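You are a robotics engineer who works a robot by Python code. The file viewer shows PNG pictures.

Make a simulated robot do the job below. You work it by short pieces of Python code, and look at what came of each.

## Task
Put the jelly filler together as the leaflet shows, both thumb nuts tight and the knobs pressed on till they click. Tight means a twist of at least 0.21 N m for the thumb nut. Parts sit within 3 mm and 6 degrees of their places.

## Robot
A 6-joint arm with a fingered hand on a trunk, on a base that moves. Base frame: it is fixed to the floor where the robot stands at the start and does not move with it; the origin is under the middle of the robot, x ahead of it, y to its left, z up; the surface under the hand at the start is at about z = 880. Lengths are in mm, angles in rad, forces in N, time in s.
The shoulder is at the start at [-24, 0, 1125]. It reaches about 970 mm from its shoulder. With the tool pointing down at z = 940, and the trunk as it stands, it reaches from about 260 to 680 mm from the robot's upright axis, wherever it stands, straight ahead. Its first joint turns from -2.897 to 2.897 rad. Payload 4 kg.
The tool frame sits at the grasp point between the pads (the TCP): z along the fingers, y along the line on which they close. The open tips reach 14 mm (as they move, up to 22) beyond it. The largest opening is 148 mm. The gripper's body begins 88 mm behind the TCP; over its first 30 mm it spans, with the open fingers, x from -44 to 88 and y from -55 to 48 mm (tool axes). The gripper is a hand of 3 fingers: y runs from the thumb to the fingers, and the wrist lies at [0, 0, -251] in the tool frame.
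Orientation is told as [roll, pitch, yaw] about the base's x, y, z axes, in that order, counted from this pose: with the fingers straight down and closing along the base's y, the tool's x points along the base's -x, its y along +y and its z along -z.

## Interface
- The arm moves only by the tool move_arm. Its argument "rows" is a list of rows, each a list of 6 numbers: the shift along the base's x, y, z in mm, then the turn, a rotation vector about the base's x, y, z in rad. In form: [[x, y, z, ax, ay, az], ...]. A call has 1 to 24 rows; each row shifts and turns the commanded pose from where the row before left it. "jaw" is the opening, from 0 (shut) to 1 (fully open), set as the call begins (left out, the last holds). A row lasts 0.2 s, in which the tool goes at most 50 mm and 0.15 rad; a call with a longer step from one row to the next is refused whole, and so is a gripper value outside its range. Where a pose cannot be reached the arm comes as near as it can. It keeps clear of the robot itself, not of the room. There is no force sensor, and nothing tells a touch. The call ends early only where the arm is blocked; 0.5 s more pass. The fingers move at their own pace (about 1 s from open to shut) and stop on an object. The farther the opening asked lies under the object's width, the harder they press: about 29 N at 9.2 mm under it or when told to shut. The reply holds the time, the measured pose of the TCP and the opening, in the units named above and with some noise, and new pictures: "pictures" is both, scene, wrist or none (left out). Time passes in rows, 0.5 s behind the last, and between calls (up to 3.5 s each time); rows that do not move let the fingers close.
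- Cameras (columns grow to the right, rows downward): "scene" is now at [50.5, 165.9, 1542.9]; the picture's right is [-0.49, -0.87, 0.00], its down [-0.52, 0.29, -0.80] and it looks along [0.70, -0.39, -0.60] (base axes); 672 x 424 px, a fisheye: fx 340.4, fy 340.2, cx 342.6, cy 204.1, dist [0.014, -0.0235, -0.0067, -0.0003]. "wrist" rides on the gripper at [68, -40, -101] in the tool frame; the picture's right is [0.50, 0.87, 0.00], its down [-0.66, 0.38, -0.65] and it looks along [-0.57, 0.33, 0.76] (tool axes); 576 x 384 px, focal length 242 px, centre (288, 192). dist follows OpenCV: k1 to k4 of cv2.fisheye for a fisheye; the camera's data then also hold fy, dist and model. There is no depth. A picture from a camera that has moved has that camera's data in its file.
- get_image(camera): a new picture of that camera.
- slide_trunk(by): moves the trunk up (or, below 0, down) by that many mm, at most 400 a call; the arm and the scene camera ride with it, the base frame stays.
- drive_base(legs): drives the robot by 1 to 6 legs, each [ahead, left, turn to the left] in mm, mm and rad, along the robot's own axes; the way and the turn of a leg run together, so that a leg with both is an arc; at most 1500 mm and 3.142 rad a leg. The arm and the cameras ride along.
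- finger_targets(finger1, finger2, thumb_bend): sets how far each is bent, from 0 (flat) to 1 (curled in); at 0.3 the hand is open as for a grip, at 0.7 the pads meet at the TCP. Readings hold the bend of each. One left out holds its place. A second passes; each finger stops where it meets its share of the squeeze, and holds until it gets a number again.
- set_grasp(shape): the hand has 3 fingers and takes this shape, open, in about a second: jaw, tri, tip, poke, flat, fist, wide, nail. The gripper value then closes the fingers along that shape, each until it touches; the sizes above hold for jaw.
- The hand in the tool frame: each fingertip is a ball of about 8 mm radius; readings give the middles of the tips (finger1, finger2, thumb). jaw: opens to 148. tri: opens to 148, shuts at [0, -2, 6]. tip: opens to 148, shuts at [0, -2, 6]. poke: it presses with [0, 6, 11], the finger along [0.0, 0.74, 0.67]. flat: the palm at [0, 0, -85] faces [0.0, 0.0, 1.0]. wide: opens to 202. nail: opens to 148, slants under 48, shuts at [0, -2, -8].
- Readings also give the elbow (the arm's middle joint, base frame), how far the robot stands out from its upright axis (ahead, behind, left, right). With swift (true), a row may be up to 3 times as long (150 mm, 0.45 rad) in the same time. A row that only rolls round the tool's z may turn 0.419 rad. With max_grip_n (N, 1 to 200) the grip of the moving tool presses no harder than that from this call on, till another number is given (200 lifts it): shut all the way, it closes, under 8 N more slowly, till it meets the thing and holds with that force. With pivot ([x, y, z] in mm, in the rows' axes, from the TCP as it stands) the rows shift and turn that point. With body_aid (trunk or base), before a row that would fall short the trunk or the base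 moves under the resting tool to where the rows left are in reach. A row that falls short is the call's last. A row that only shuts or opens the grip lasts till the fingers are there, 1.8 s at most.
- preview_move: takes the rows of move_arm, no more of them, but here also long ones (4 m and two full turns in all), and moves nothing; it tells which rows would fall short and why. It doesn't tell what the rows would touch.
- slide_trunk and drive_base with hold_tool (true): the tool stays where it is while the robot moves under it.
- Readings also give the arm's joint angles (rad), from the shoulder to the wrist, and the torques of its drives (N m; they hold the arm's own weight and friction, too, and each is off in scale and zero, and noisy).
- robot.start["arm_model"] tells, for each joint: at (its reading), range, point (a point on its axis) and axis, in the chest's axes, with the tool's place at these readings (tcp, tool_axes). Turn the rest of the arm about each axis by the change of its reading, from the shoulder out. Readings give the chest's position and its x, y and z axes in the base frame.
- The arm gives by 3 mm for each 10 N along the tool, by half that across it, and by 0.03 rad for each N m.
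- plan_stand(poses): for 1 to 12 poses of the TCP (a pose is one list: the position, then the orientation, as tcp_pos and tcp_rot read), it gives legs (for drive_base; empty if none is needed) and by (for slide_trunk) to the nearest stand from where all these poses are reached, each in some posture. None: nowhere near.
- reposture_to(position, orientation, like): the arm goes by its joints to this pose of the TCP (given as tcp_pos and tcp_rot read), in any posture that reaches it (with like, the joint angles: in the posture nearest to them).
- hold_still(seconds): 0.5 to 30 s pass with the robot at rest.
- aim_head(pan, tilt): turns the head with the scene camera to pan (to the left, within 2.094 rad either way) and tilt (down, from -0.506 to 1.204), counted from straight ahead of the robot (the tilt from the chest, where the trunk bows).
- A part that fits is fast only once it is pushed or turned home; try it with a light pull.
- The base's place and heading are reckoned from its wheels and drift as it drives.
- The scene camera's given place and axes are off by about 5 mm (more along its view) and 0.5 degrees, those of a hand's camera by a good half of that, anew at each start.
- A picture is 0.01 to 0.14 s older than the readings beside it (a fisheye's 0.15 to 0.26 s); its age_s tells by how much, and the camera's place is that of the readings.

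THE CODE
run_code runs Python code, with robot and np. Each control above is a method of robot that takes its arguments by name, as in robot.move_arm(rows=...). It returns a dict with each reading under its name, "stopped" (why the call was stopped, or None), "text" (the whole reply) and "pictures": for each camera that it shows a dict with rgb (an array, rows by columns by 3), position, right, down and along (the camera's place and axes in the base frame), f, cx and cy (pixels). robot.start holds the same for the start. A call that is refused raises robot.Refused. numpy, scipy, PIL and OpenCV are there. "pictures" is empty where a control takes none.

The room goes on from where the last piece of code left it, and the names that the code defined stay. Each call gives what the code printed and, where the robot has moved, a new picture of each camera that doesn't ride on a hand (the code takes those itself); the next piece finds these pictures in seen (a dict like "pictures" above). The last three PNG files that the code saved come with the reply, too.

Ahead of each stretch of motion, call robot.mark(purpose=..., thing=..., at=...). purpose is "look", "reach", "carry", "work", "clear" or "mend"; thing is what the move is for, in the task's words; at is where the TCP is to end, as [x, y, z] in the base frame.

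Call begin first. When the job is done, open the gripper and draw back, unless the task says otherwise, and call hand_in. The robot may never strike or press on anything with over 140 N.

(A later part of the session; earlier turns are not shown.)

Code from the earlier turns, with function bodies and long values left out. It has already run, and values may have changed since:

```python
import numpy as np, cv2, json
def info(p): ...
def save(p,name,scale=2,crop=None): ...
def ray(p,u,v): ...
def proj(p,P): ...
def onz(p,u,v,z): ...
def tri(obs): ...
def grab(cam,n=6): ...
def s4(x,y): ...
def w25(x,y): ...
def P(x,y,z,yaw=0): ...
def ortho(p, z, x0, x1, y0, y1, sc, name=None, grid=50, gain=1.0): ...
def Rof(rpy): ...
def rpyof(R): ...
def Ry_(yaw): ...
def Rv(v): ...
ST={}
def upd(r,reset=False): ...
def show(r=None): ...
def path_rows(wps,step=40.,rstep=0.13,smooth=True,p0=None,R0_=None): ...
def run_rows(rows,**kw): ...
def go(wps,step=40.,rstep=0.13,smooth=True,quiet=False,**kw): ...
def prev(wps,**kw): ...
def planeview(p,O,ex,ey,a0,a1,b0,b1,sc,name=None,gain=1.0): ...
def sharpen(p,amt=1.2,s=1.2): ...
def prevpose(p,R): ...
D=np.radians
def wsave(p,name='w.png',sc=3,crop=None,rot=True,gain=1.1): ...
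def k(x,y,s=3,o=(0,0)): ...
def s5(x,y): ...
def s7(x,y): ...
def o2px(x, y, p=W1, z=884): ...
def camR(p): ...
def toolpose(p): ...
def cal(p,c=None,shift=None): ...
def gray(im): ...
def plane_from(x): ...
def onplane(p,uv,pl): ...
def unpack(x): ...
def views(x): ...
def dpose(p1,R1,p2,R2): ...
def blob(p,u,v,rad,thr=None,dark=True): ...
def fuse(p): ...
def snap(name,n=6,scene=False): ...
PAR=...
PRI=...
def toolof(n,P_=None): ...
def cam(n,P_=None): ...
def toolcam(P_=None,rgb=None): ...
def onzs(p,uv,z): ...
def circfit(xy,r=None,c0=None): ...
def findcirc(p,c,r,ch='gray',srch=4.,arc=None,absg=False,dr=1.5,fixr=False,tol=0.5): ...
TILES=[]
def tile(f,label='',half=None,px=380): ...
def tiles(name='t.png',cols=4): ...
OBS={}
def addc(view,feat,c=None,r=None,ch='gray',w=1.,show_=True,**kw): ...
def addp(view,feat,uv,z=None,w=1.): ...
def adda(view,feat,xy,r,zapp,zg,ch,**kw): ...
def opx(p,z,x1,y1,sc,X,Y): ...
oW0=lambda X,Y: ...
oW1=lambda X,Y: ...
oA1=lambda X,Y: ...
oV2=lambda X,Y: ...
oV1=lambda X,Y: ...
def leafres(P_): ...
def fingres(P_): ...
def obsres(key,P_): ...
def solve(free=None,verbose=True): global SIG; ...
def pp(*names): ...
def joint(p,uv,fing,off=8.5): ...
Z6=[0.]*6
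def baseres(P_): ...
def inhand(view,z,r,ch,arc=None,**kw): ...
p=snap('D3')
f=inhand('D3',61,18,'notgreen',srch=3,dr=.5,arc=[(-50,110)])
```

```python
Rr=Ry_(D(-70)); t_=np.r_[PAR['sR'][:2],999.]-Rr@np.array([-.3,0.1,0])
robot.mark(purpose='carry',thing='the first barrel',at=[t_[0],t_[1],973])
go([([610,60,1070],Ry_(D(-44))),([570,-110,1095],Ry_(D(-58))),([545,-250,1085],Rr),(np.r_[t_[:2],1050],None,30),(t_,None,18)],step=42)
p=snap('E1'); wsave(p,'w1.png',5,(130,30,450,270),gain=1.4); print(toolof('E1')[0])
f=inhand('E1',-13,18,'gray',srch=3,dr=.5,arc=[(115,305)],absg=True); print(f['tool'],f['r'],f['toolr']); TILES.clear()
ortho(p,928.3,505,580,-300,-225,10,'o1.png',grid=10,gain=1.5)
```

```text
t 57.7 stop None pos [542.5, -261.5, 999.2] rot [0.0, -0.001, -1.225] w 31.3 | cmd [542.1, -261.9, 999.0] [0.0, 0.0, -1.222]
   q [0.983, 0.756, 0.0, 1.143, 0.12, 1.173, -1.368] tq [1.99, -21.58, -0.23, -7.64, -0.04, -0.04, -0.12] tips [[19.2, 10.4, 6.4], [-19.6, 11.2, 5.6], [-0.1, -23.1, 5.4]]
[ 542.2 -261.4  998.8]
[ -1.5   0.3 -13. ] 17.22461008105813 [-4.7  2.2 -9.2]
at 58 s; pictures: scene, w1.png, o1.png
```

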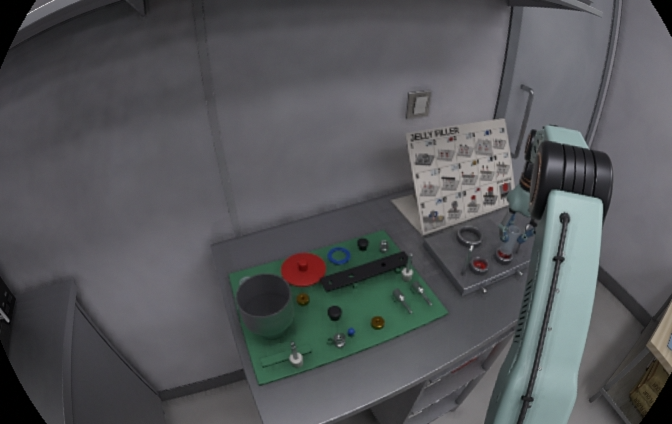

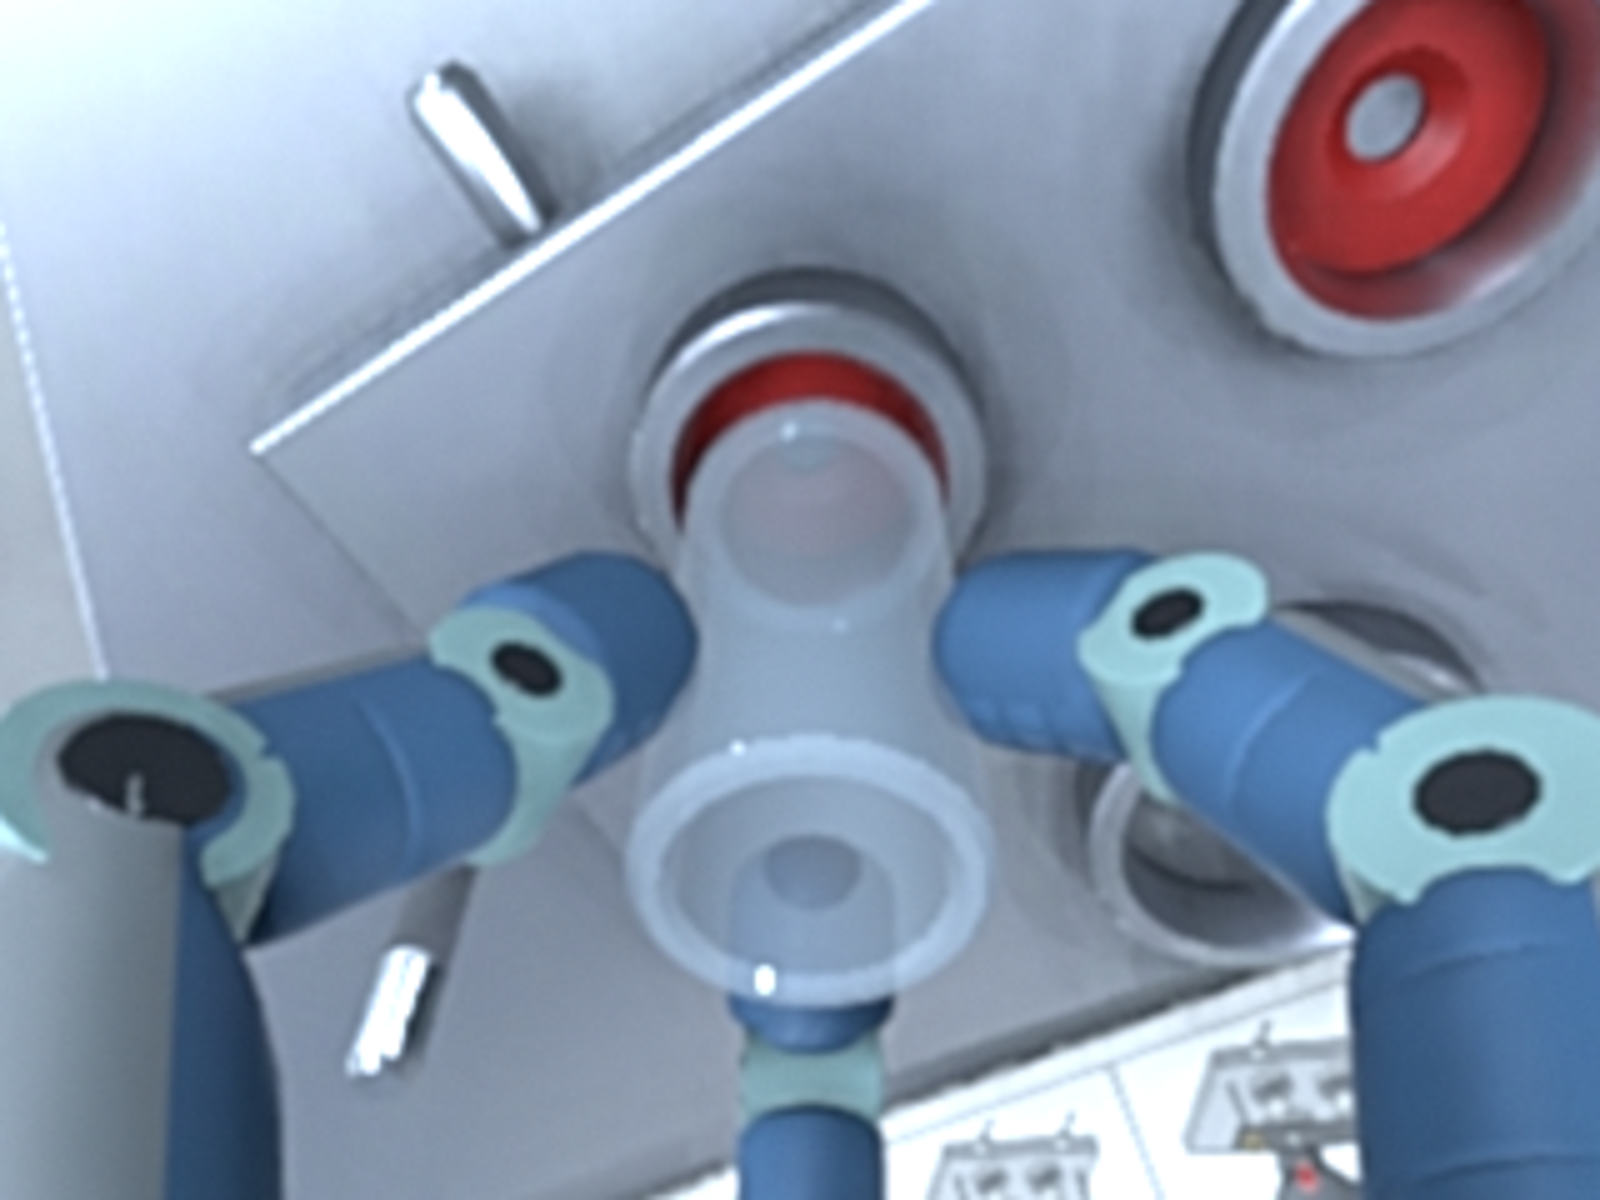

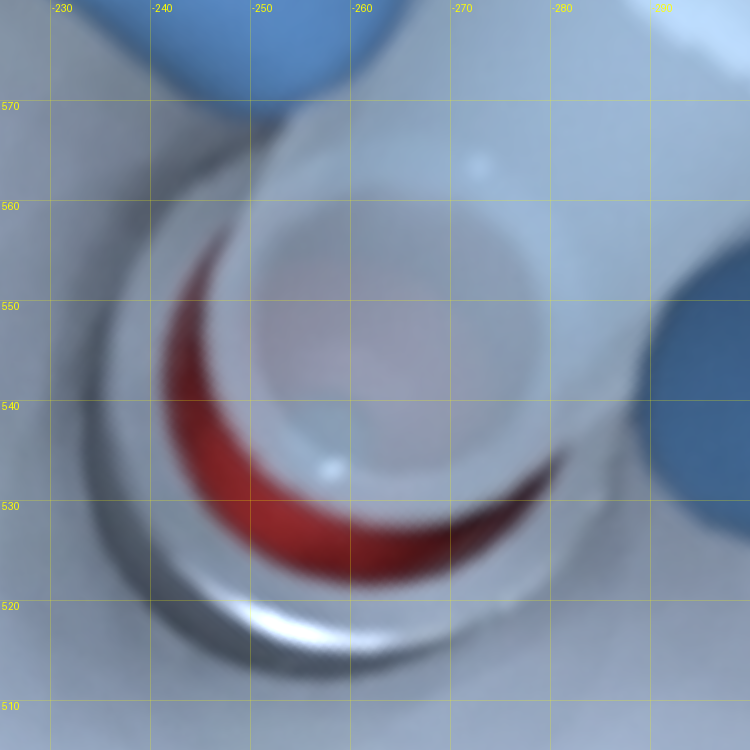

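```python
go([([541.6,-262.2,985],None,7),([541.6,-262.2,972],None,4.5)],smooth=False)
p=snap('E2'); wsave(p,'w1.png',5,(130,30,450,270),gain=1.4); print(toolof('E2')[0])
```

```text
t 59.4 stop None pos [542.1, -263.3, 976.1] rot [0.002, -0.003, -1.225] w 32.2 | cmd [541.6, -262.2, 972.0] [0.0, 0.0, -1.222]
   q [0.979, 0.778, 0.0, 1.168, 0.122, 1.121, -1.374] tq [1.28, -15.59, -0.02, -4.63, -0.25, 0.0, -0.01] tips [[19.6, 10.2, 5.2], [-20.6, 12.2, 5.6], [-0.1, -23.1, 5.4]]
[ 542.1 -262.7  976.6]
at 59 s; pictures: scene, w1.png
```

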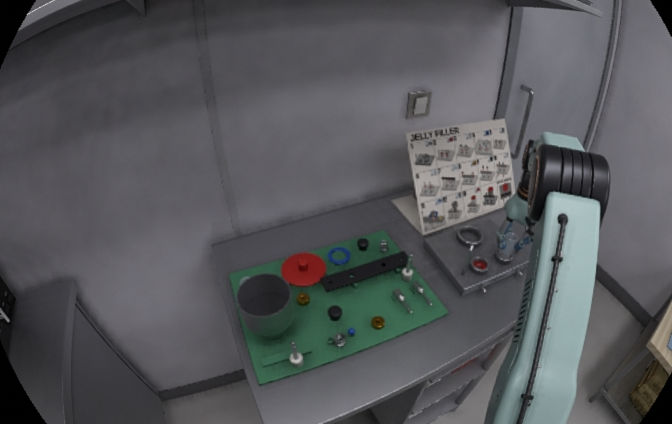

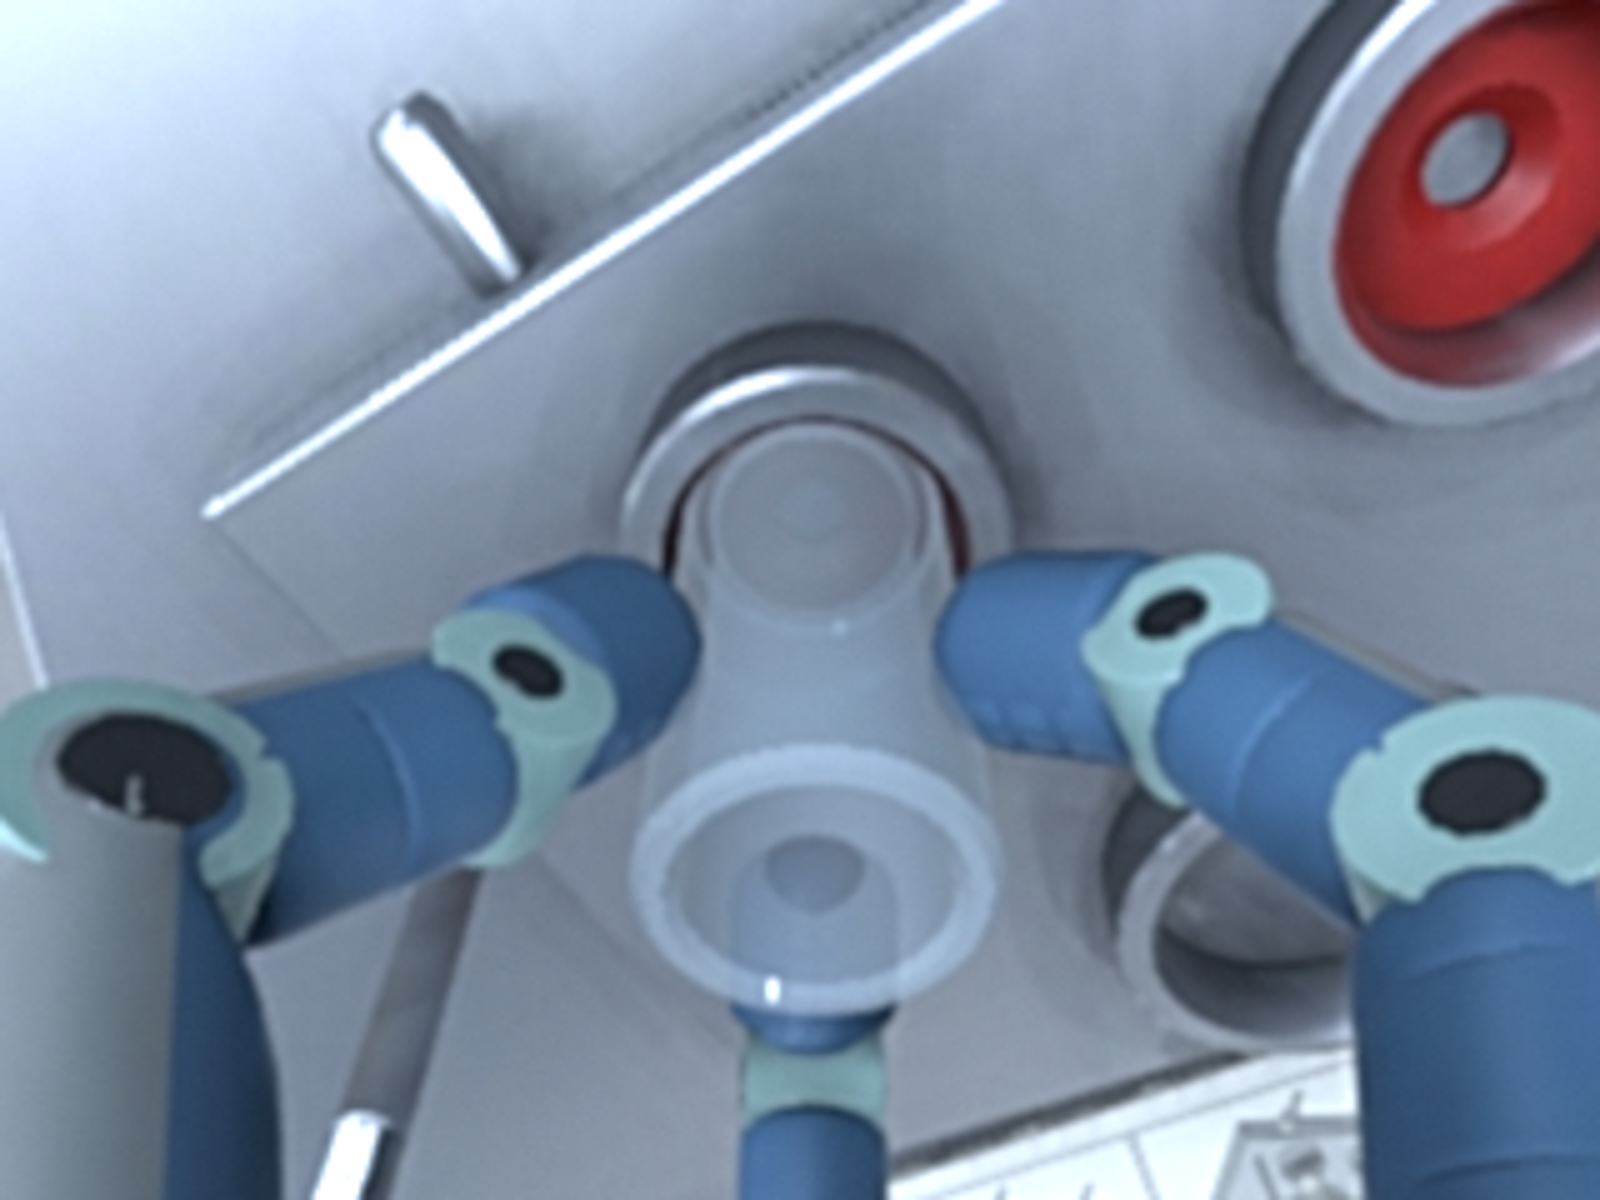

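```python
for v in('B5','E1','E2'):
    p=cam(v); d=np.r_[PAR['sL'][:2]]-p['position'][:2]; a=np.degrees(np.arctan2(d[1],d[0]))
    addc(v,'seatL',[557,-173.3,916],18.3,'R',arc=[(a-75,a+75)],srch=3,dr=1)
    addc(v,'holeL',[557,-173.3,912.5],4.6,'G',srch=3,dr=1)
addc('E1','sL',ch='red',srch=2,absg=True,w=.4); addc('E2','sL',ch='red',srch=2,absg=True,w=.4)
addp('E1','plFR',k(252,447,5,(130,30)),w=.6); addp('E2','plFR',k(205,515,5,(130,30)),w=.6)
solve(); pp('seatL','holeL','sL','plFR','plFL'); tiles()
```

```text
cost 121.3 worst [(0.9, ('W1', 'pist2top')), (0.9, ('C1', 'ball2')), (0.8, ('W1', 'ball2')), (0.7, ('V2', 'plFR'))]
seatL     [556.31, -174.03, 918.18, 17.38] +- [1.1, 0.5, 2.4, 0.4]
holeL     [555.86, -174.05, 912.96, 4.68] +- [1.2, 0.6, 2.9, 0.1]
sL        [557.16, -173.32, 928.52, 20.64] +- [0.3, 0.3, 0.8, 0.1]
plFR      [486.39, -331.26, 912.5] +- [0.5, 1.9, 2.5]
plFL      [527.83, -88.21, 908.28] +- [0.7, 0.8, 1.8]
at 59 s; pictures: t.png
```

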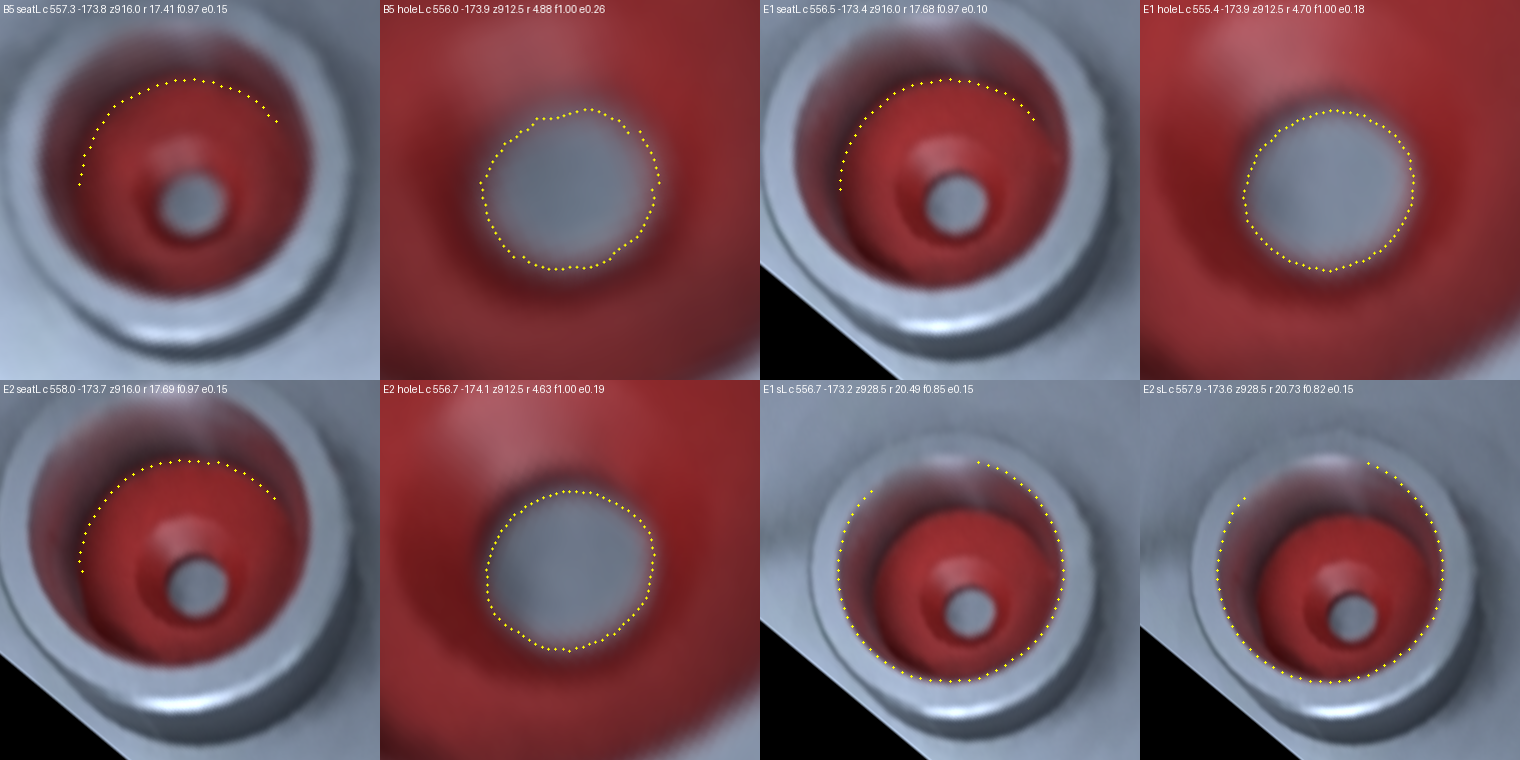

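```python
robot.mark(purpose='clear',thing='the first barrel',at=[542,-262,1045])
go([([542,-262.3,975.5],None)],jaw=56/148,max_grip_n=200)
go([([542,-262.3,1045],None)],step=28)
p=snap('E3'); wsave(p,'w1.png',4,(110,10,470,280),gain=1.4)
addc('E3','barR',[542.3,-262.1,990.5],18,'gray',srch=3,absg=True,dr=.5)
c=onz(cam('W1'),*oW1(133,378),1010); addc('W1','hop',c,56,'gray',srch=6,dr=4,absg=True,w=.5)
addc('C1','hop',ch='gray',srch=7,dr=3,arc=[(-10,100)],w=.5); addc('W0','hop',ch='gray',srch=7,dr=3,absg=True,arc=[(30,260)],w=.3)
solve(); pp('hop','barR','bar2'); tiles()
```

```text
t 60.1 stop None pos [541.6, -262.8, 973.7] rot [0.0, 0.001, -1.225] w 37.7 | cmd [542.0, -262.3, 975.5] [0.0, 0.0, -1.222]
   q [0.979, 0.782, 0.0, 1.164, 0.122, 1.124, -1.372] tq [2.1, -20.96, -0.31, -7.43, -0.05, -0.18, -0.05] tips [[22.4, 12.8, 6.7], [-22.1, 13.4, 6.9], [0.1, -26.7, 4.8]]
t 61.2 stop None pos [542.9, -262.1, 1045.4] rot [0.0, -0.001, -1.225] w 54.9 | cmd [542.0, -262.3, 1045.0] [0.0, 0.0, -1.222]
   q [0.991, 0.717, 0.0, 1.073, 0.117, 1.278, -1.365] tq [2.17, -20.76, -0.19, -7.52, -0.13, 0.03, -0.06] tips [[31.0, 17.8, 6.4], [-31.1, 17.6, 6.4], [-0.6, -35.9, 5.9]]
cost 130.4 worst [(0.8, ('W1', 'pist2top')), (0.8, ('W1', 'ball2')), (0.8, ('C1', 'ball2')), (0.7, ('V2', 'plFR'))]
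hop       [678.88, 356.5, 1012.93, 54.87] +- [0.6, 0.8, 0.9, 0.5]
barR      [541.41, -262.3, 990.7, 17.76] +- [11.8, 9.6, 28.2, 3.3]
bar2      [767.06, 366.44, 962.87, 17.96] +- [0.9, 0.8, 0.8, 0.2]
at 61 s; pictures: scene, w1.png, t.png
```

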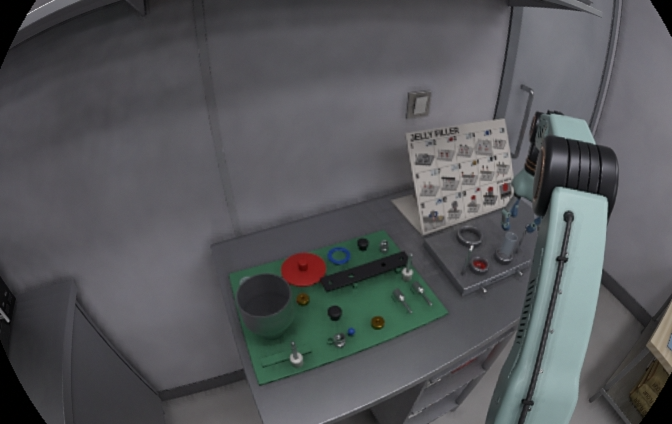

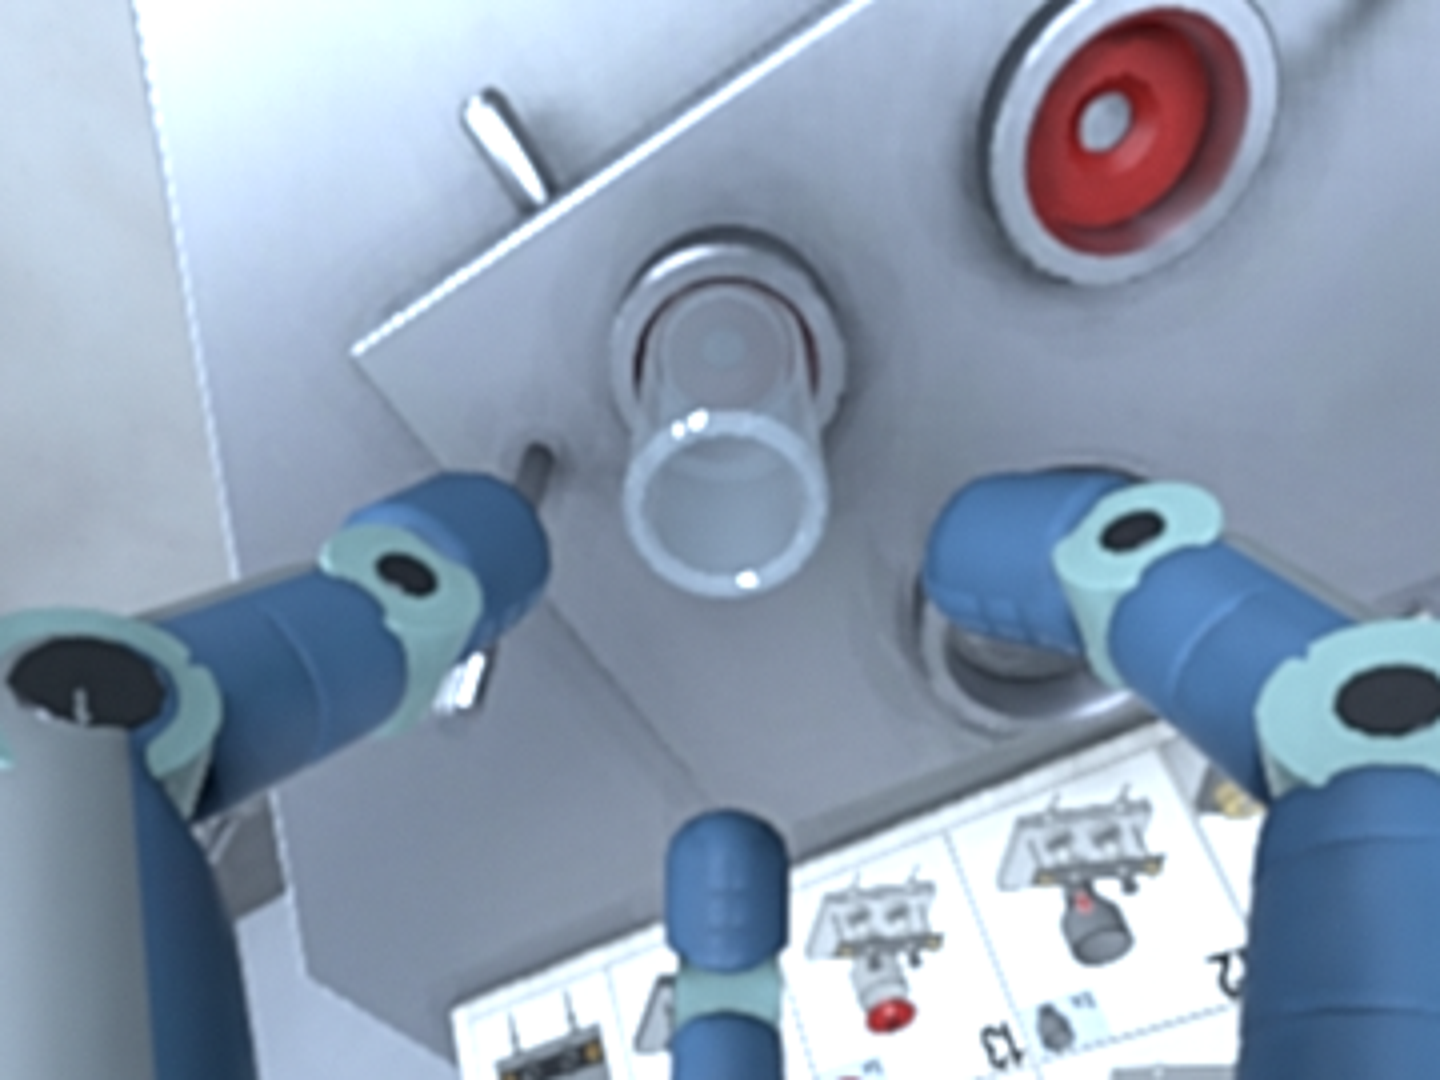

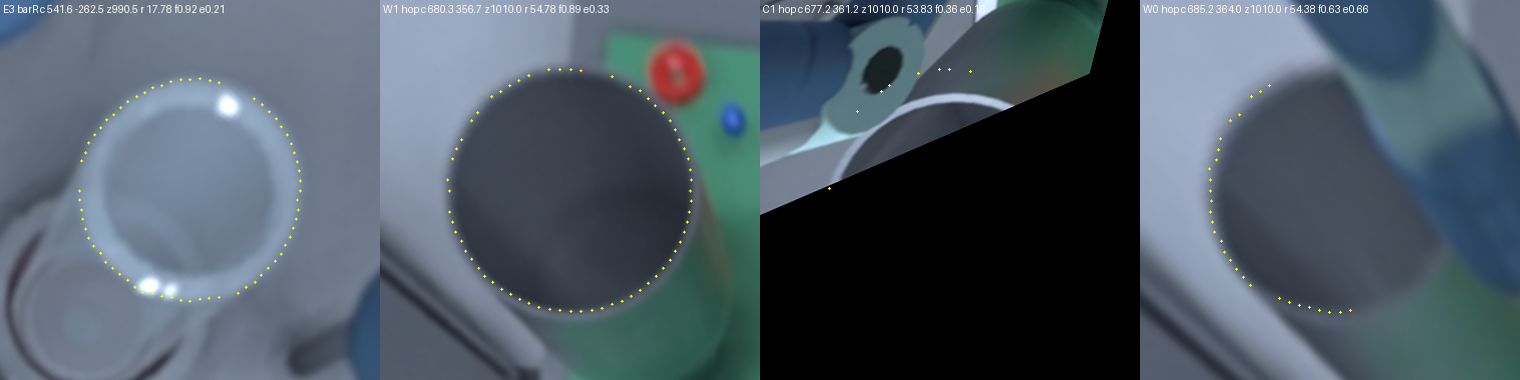

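```python
del OBS[('C1','hop')]
f=addc('C1','hop',[672,352,1020],53,'dark',srch=8,dr=1,arc=[(-15,85)],w=.6)
solve(); pp('hop'); tiles()
PRI['barR']=(np.r_[PAR['barR'][:2],990.5,17.95],np.array([50,50,1.,.1]))
```

```text
cost 127.2 worst [(1.0, ('C1', 'ball2')), (0.9, ('W1', 'pist2top')), (0.8, ('W1', 'ball2')), (0.7, ('V2', 'plFR'))]
hop       [672.59, 351.39, 1019.15, 52.58] +- [0.6, 0.7, 0.8, 0.4]
at 61 s; pictures: t.png
```

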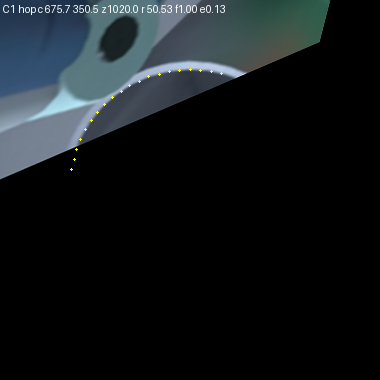

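```python
robot.mark(purpose='reach',thing='the second barrel',at=[767,366.4,950])
go([([770,330,1058],Ry_(D(-139))),([767.3,366.4,1045],Ry_(D(-141)),25),([767.3,366.4,1005],None,20)],step=45)
p=snap('F1'); wsave(p)
addc('F1','bar2',ch='gray',srch=3,absg=True,dr=.5); del OBS[('C1','bar2')]; solve(); pp('bar2'); tiles(); print(toolof('F1')[0]-ST['cp'])
```

```text
t 65.3 stop None pos [767.1, 366.2, 1005.4] rot [-0.002, 0.002, -2.462] w 54.9 | cmd [767.3, 366.4, 1005.0] [0.0, 0.0, -2.461]
   q [-0.187, 0.597, 0.0, 1.319, -0.024, 1.096, 1.089] tq [-0.11, -20.02, 0.14, -7.08, -0.02, -0.16, -0.05] tips [[31.0, 17.8, 6.4], [-31.1, 17.6, 6.4], [-0.6, -35.9, 5.9]]
cost 130.8 worst [(1.0, ('C1', 'ball2')), (0.9, ('W1', 'pist2top')), (0.8, ('W1', 'ball2')), (0.7, ('V2', 'plFR'))]
bar2      [767.45, 365.85, 963.23, 17.89] +- [0.6, 0.7, 0.7, 0.1]
[-0.   0.4  1.2]
at 65 s; pictures: scene, w.png, t.png
```

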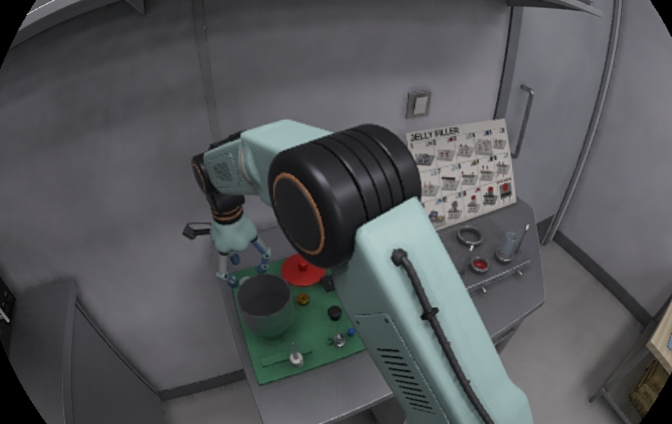

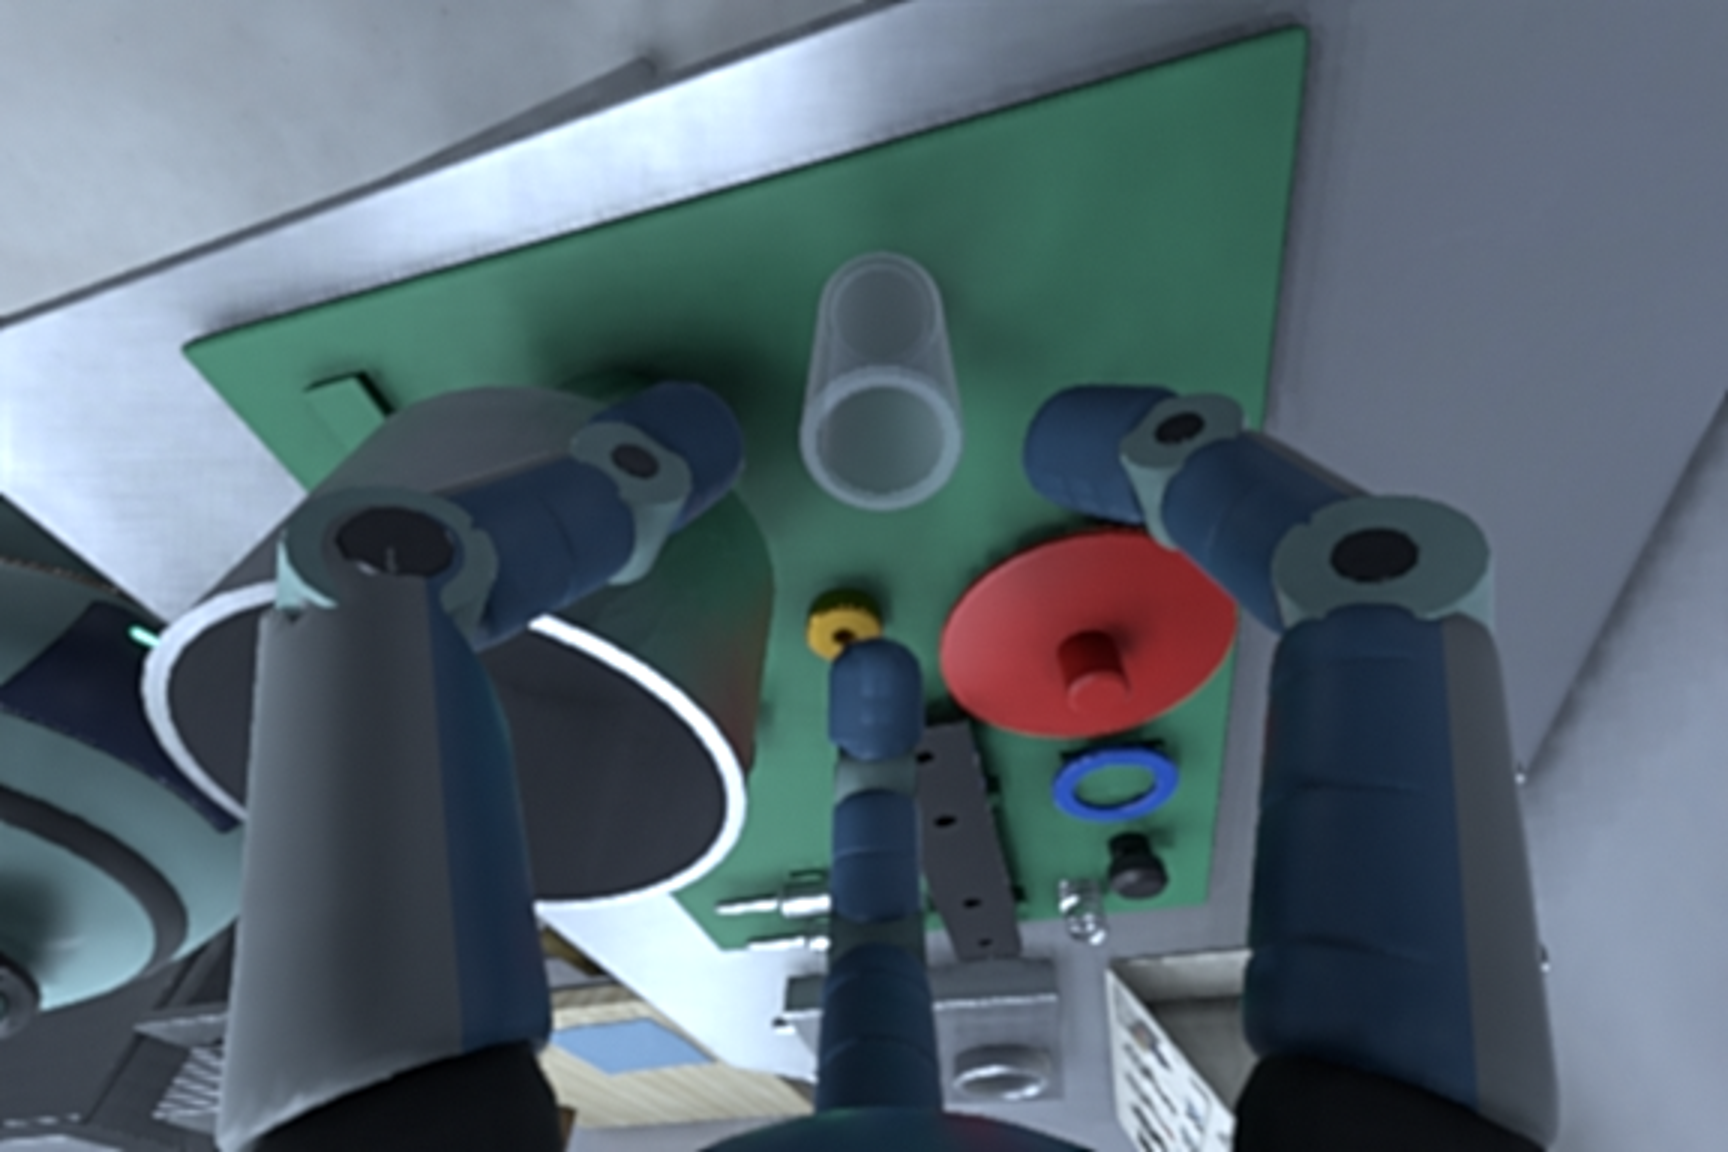

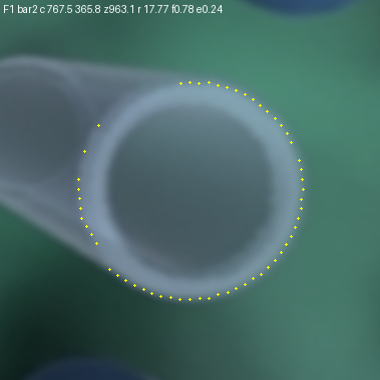

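```python
addc('F1','hop',ch='dark',srch=4,dr=1.5,arc=[(-90,20)],w=.6,show_=False); addp('F1','matBL',k(1306,27),w=.6); addp('F1','matFL',k(184,350),w=.6); addp('F1','bh1',k(925,757),w=.6); addp('F1','bh2',k(945,821),w=.5)
addc('F1','lid',ch='red',srch=3,arc=[(150,350)],w=.5,show_=False)
go([([767.4,365.7,975],None,15),([767.4,365.7,950],None,13)],smooth=False,quiet=True)
run_rows([Z6],jaw=0.0,max_grip_n=10); show()
p=snap('F2')
f=inhand('F2',-13,18,'gray',srch=3,dr=.5,arc=[(115,305)]); print(f['tool'],f['r'],f['toolr'])
Rl=Ry_(D(-128)); t_=np.r_[PAR['sL'][:2],999.]-Rl@np.array([-.4,0.2,0])
robot.mark(purpose='carry',thing='the second barrel',at=[t_[0],t_[1],976])
go([([767.4,365.7,960],None,10),([767.4,365.7,1060],None,35),([750,290,1092],Ry_(D(-139))),([560,-165,1095],Rl),(np.r_[t_[:2],1060],None,30),(t_,None,21)],step=46)
p=snap('E4'); wsave(p,'w1.png',4,(110,10,470,280),gain=1.4); print(toolof('E4')[0]); TILES.clear()
ortho(p,928.4,520,595,-210,-135,10,'o1.png',grid=10,gain=1.5)
```

```text
t 68.3 stop None pos [766.7, 365.0, 949.8] rot [-0.002, 0.002, -2.462] w 29.1 | cmd [767.4, 365.7, 950.0] [0.0, 0.0, -2.461]
   q [-0.183, 0.661, 0.0, 1.368, -0.026, 0.981, 1.087] tq [-0.44, -20.58, 0.23, -6.74, -0.07, -0.07, -0.1] tips [[22.2, 13.0, 6.1], [-21.2, 11.0, 4.9], [0.0, -18.2, 5.5]]
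[ -0.7   5.1 -13. ] 17.931938970708817 [ -1.    5.3 -12.7]
t 73.1 stop None pos [557.5, -172.9, 999.9] rot [-0.002, -0.002, -2.229] w 29.5 | cmd [557.3, -173.0, 999.0] [0.0, 0.0, -2.234]
   q [0.873, 0.576, 0.0, 1.454, 0.115, 1.03, -0.265] tq [1.97, -19.4, -0.21, -6.92, -0.05, -0.11, -0.13] tips [[21.6, 11.8, 5.4], [-21.2, 11.0, 4.9], [0.0, -19.1, 5.2]]
[ 557.5 -173.1  999.9]
at 73 s; pictures: scene, w1.png, o1.png
```

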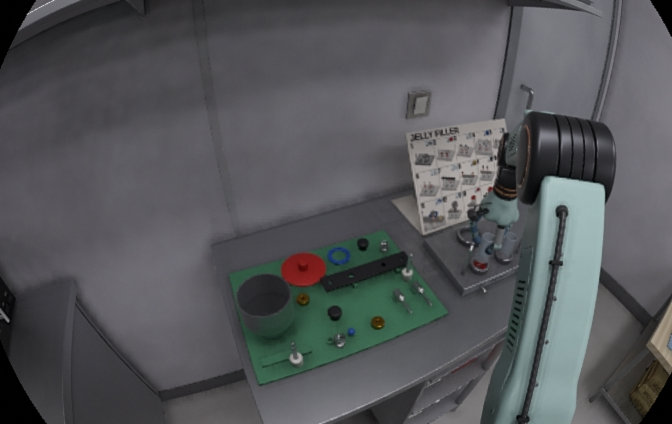

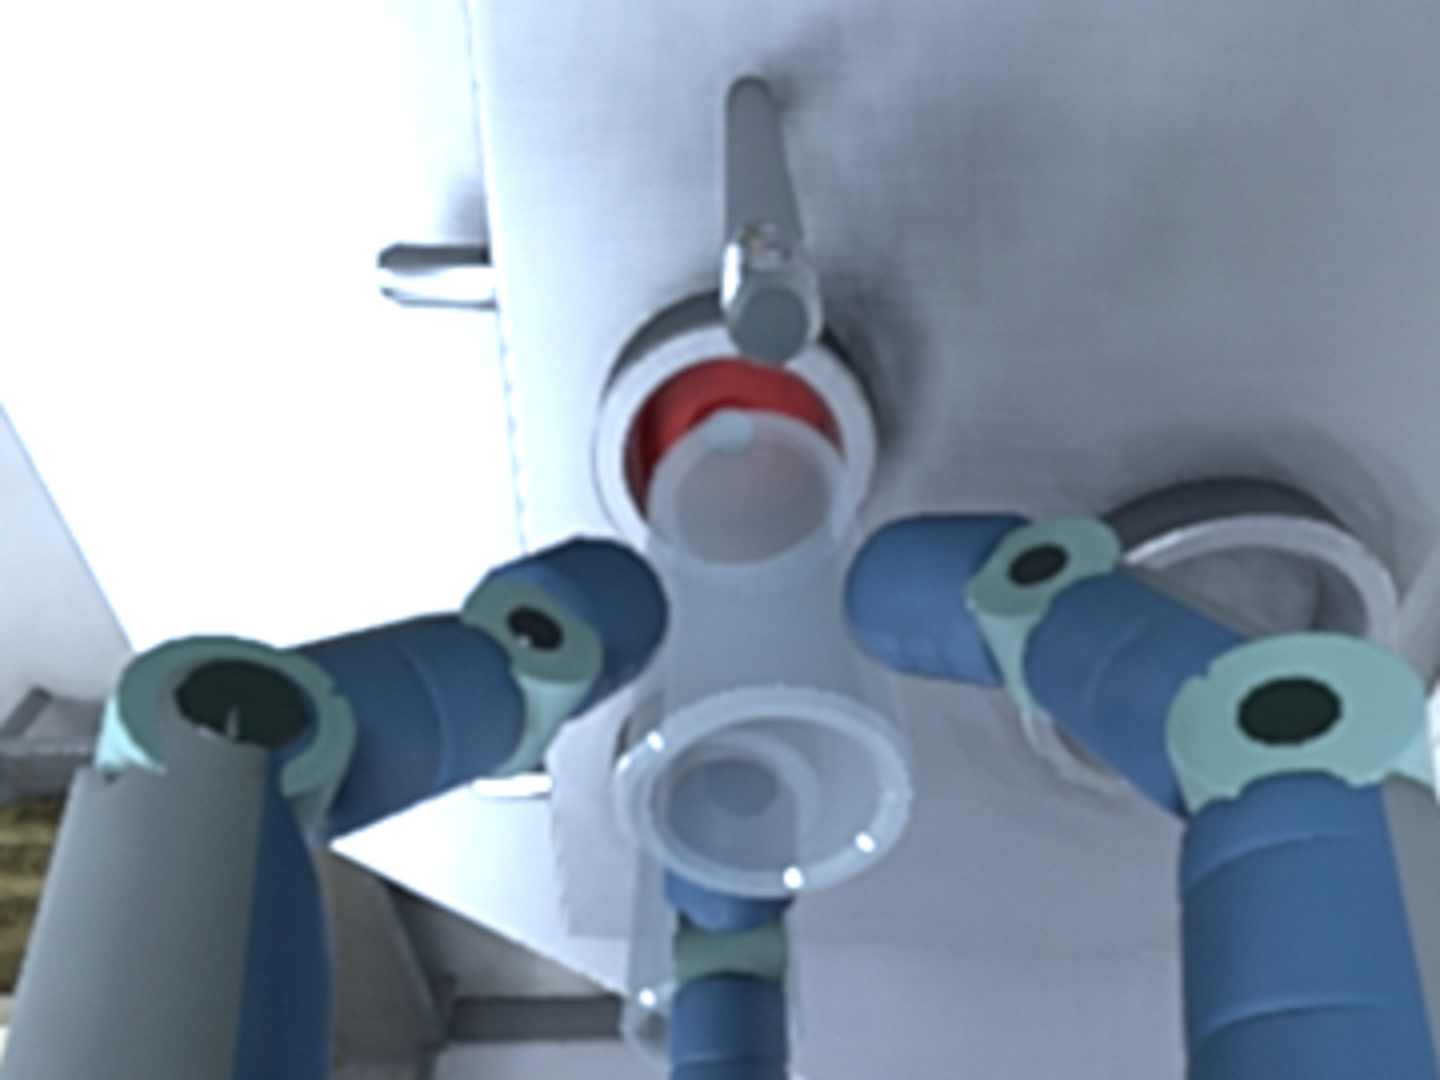

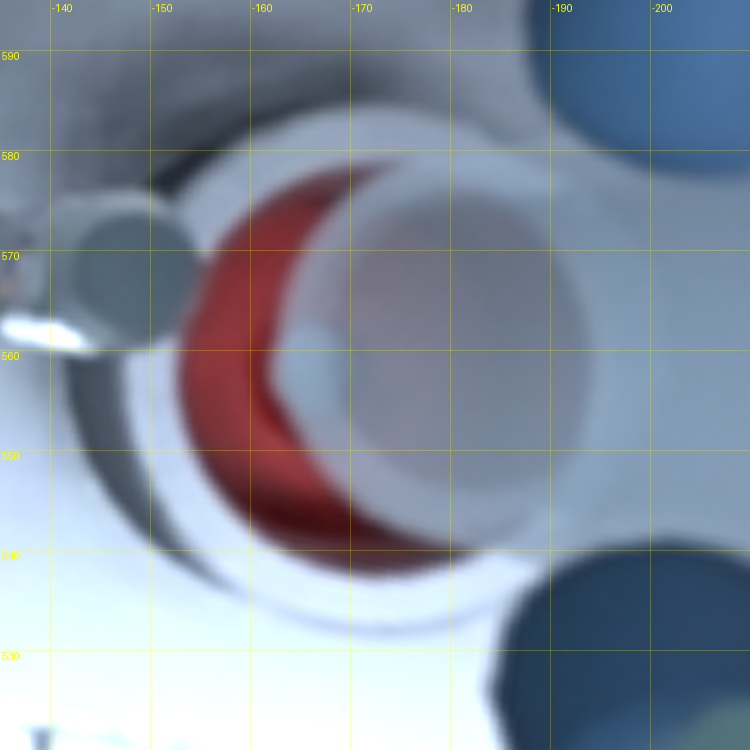

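```python
f=inhand('E4',-13,18,'gray',srch=3,dr=.3,arc=[(110,200),(270,440)],absg=True,c=(-.5,4.3),fixr=True); top=f['tool']; print(f['tool'],f['r'])
f=inhand('E4',61,18,'-red',srch=3,dr=.5,arc=[(-30,100)],c=(-.5,4.3),fixr=True); print(f['tool'],f['r'])
f=inhand('E4',61,13.7,'dark',srch=3,dr=.5,c=(-.5,4.3),absg=True,arc=[(80,340)]); print(f['tool'],f['r']); bot=f['tool']
addc('E4','sL',ch='red',srch=2,absg=True,w=.5,arc=[(15,165)])
addc('E4','pLc',[566.2,-119.2,1015],3.2,'dark',srch=2,dr=.5)
OBS[('E4','pLtop')]=('p',proj(cam('E4'),PAR['pLc'][:3]),1.); del OBS[('E4','pLc')],PAR['pLc'],PRI['pLc']
addp('E4','pLbot',k(748,100,4,(110,10)),z=912,w=.3)
solve(); pp('sL','pLtop','v_E4'); tiles()
T,R=toolof('E4'); print(T+R@top,T+R@bot)
```

```text
[ -0.4   5.3 -13. ] 18.0
[-0.3  4.4 61. ] 18.0
[-0.9  3.3 61. ] 12.141945115510463
cost 134.7 worst [(1.0, ('C1', 'ball2')), (0.8, ('W1', 'pist2top')), (0.8, ('V2', 'pist2top')), (0.8, ('A1', 'pist2top'))]
sL        [557.34, -173.41, 928.88, 20.63] +- [0.3, 0.3, 0.7, 0.1]
pLtop     [566.51, -119.17, 1015.53] +- [0.3, 0.4, 0.9]
v_E4      [-0.35, 0.05, -0.01, 0.1, 0.1, 0.01] +- [0.3, 0.3, 0.4, 1.1, 1.1, 1.1]
[ 561.1 -176.7 1012.8] [ 559.1 -175.9  938.9]
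at 73 s; pictures: t.png
```

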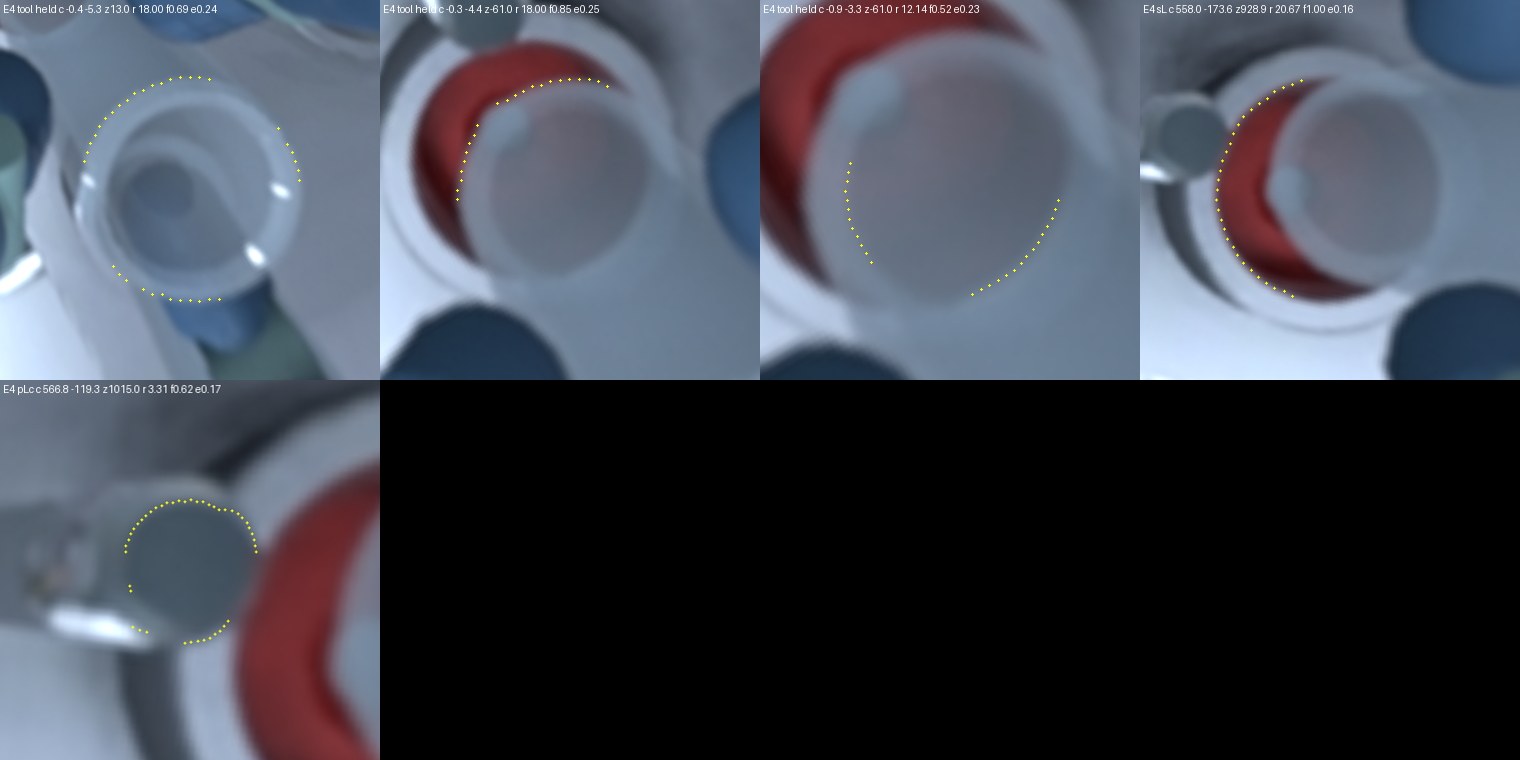

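```python
xy=ST['cp'][:2]+[-3.1,2.6]
go([(np.r_[xy,995],None,4),(np.r_[xy,985],None,5),(np.r_[xy,973],None,4)],smooth=False)
p=snap('E5'); wsave(p,'w1.png',4,(110,10,470,280),gain=1.4); print(toolof('E5')[0])
```

```text
t 74.9 stop None pos [554.1, -170.5, 976.1] rot [0.0, -0.003, -2.229] w 30.2 | cmd [554.2, -170.4, 973.0] [0.0, 0.0, -2.234]
   q [0.869, 0.595, 0.0, 1.497, 0.12, 0.967, -0.271] tq [1.51, -16.12, -0.15, -5.17, 0.08, -0.23, -0.08] tips [[21.5, 12.2, 4.7], [-21.2, 11.0, 4.9], [0.0, -19.1, 5.2]]
[ 554.7 -169.8  976.5]
at 75 s; pictures: scene, w1.png
```

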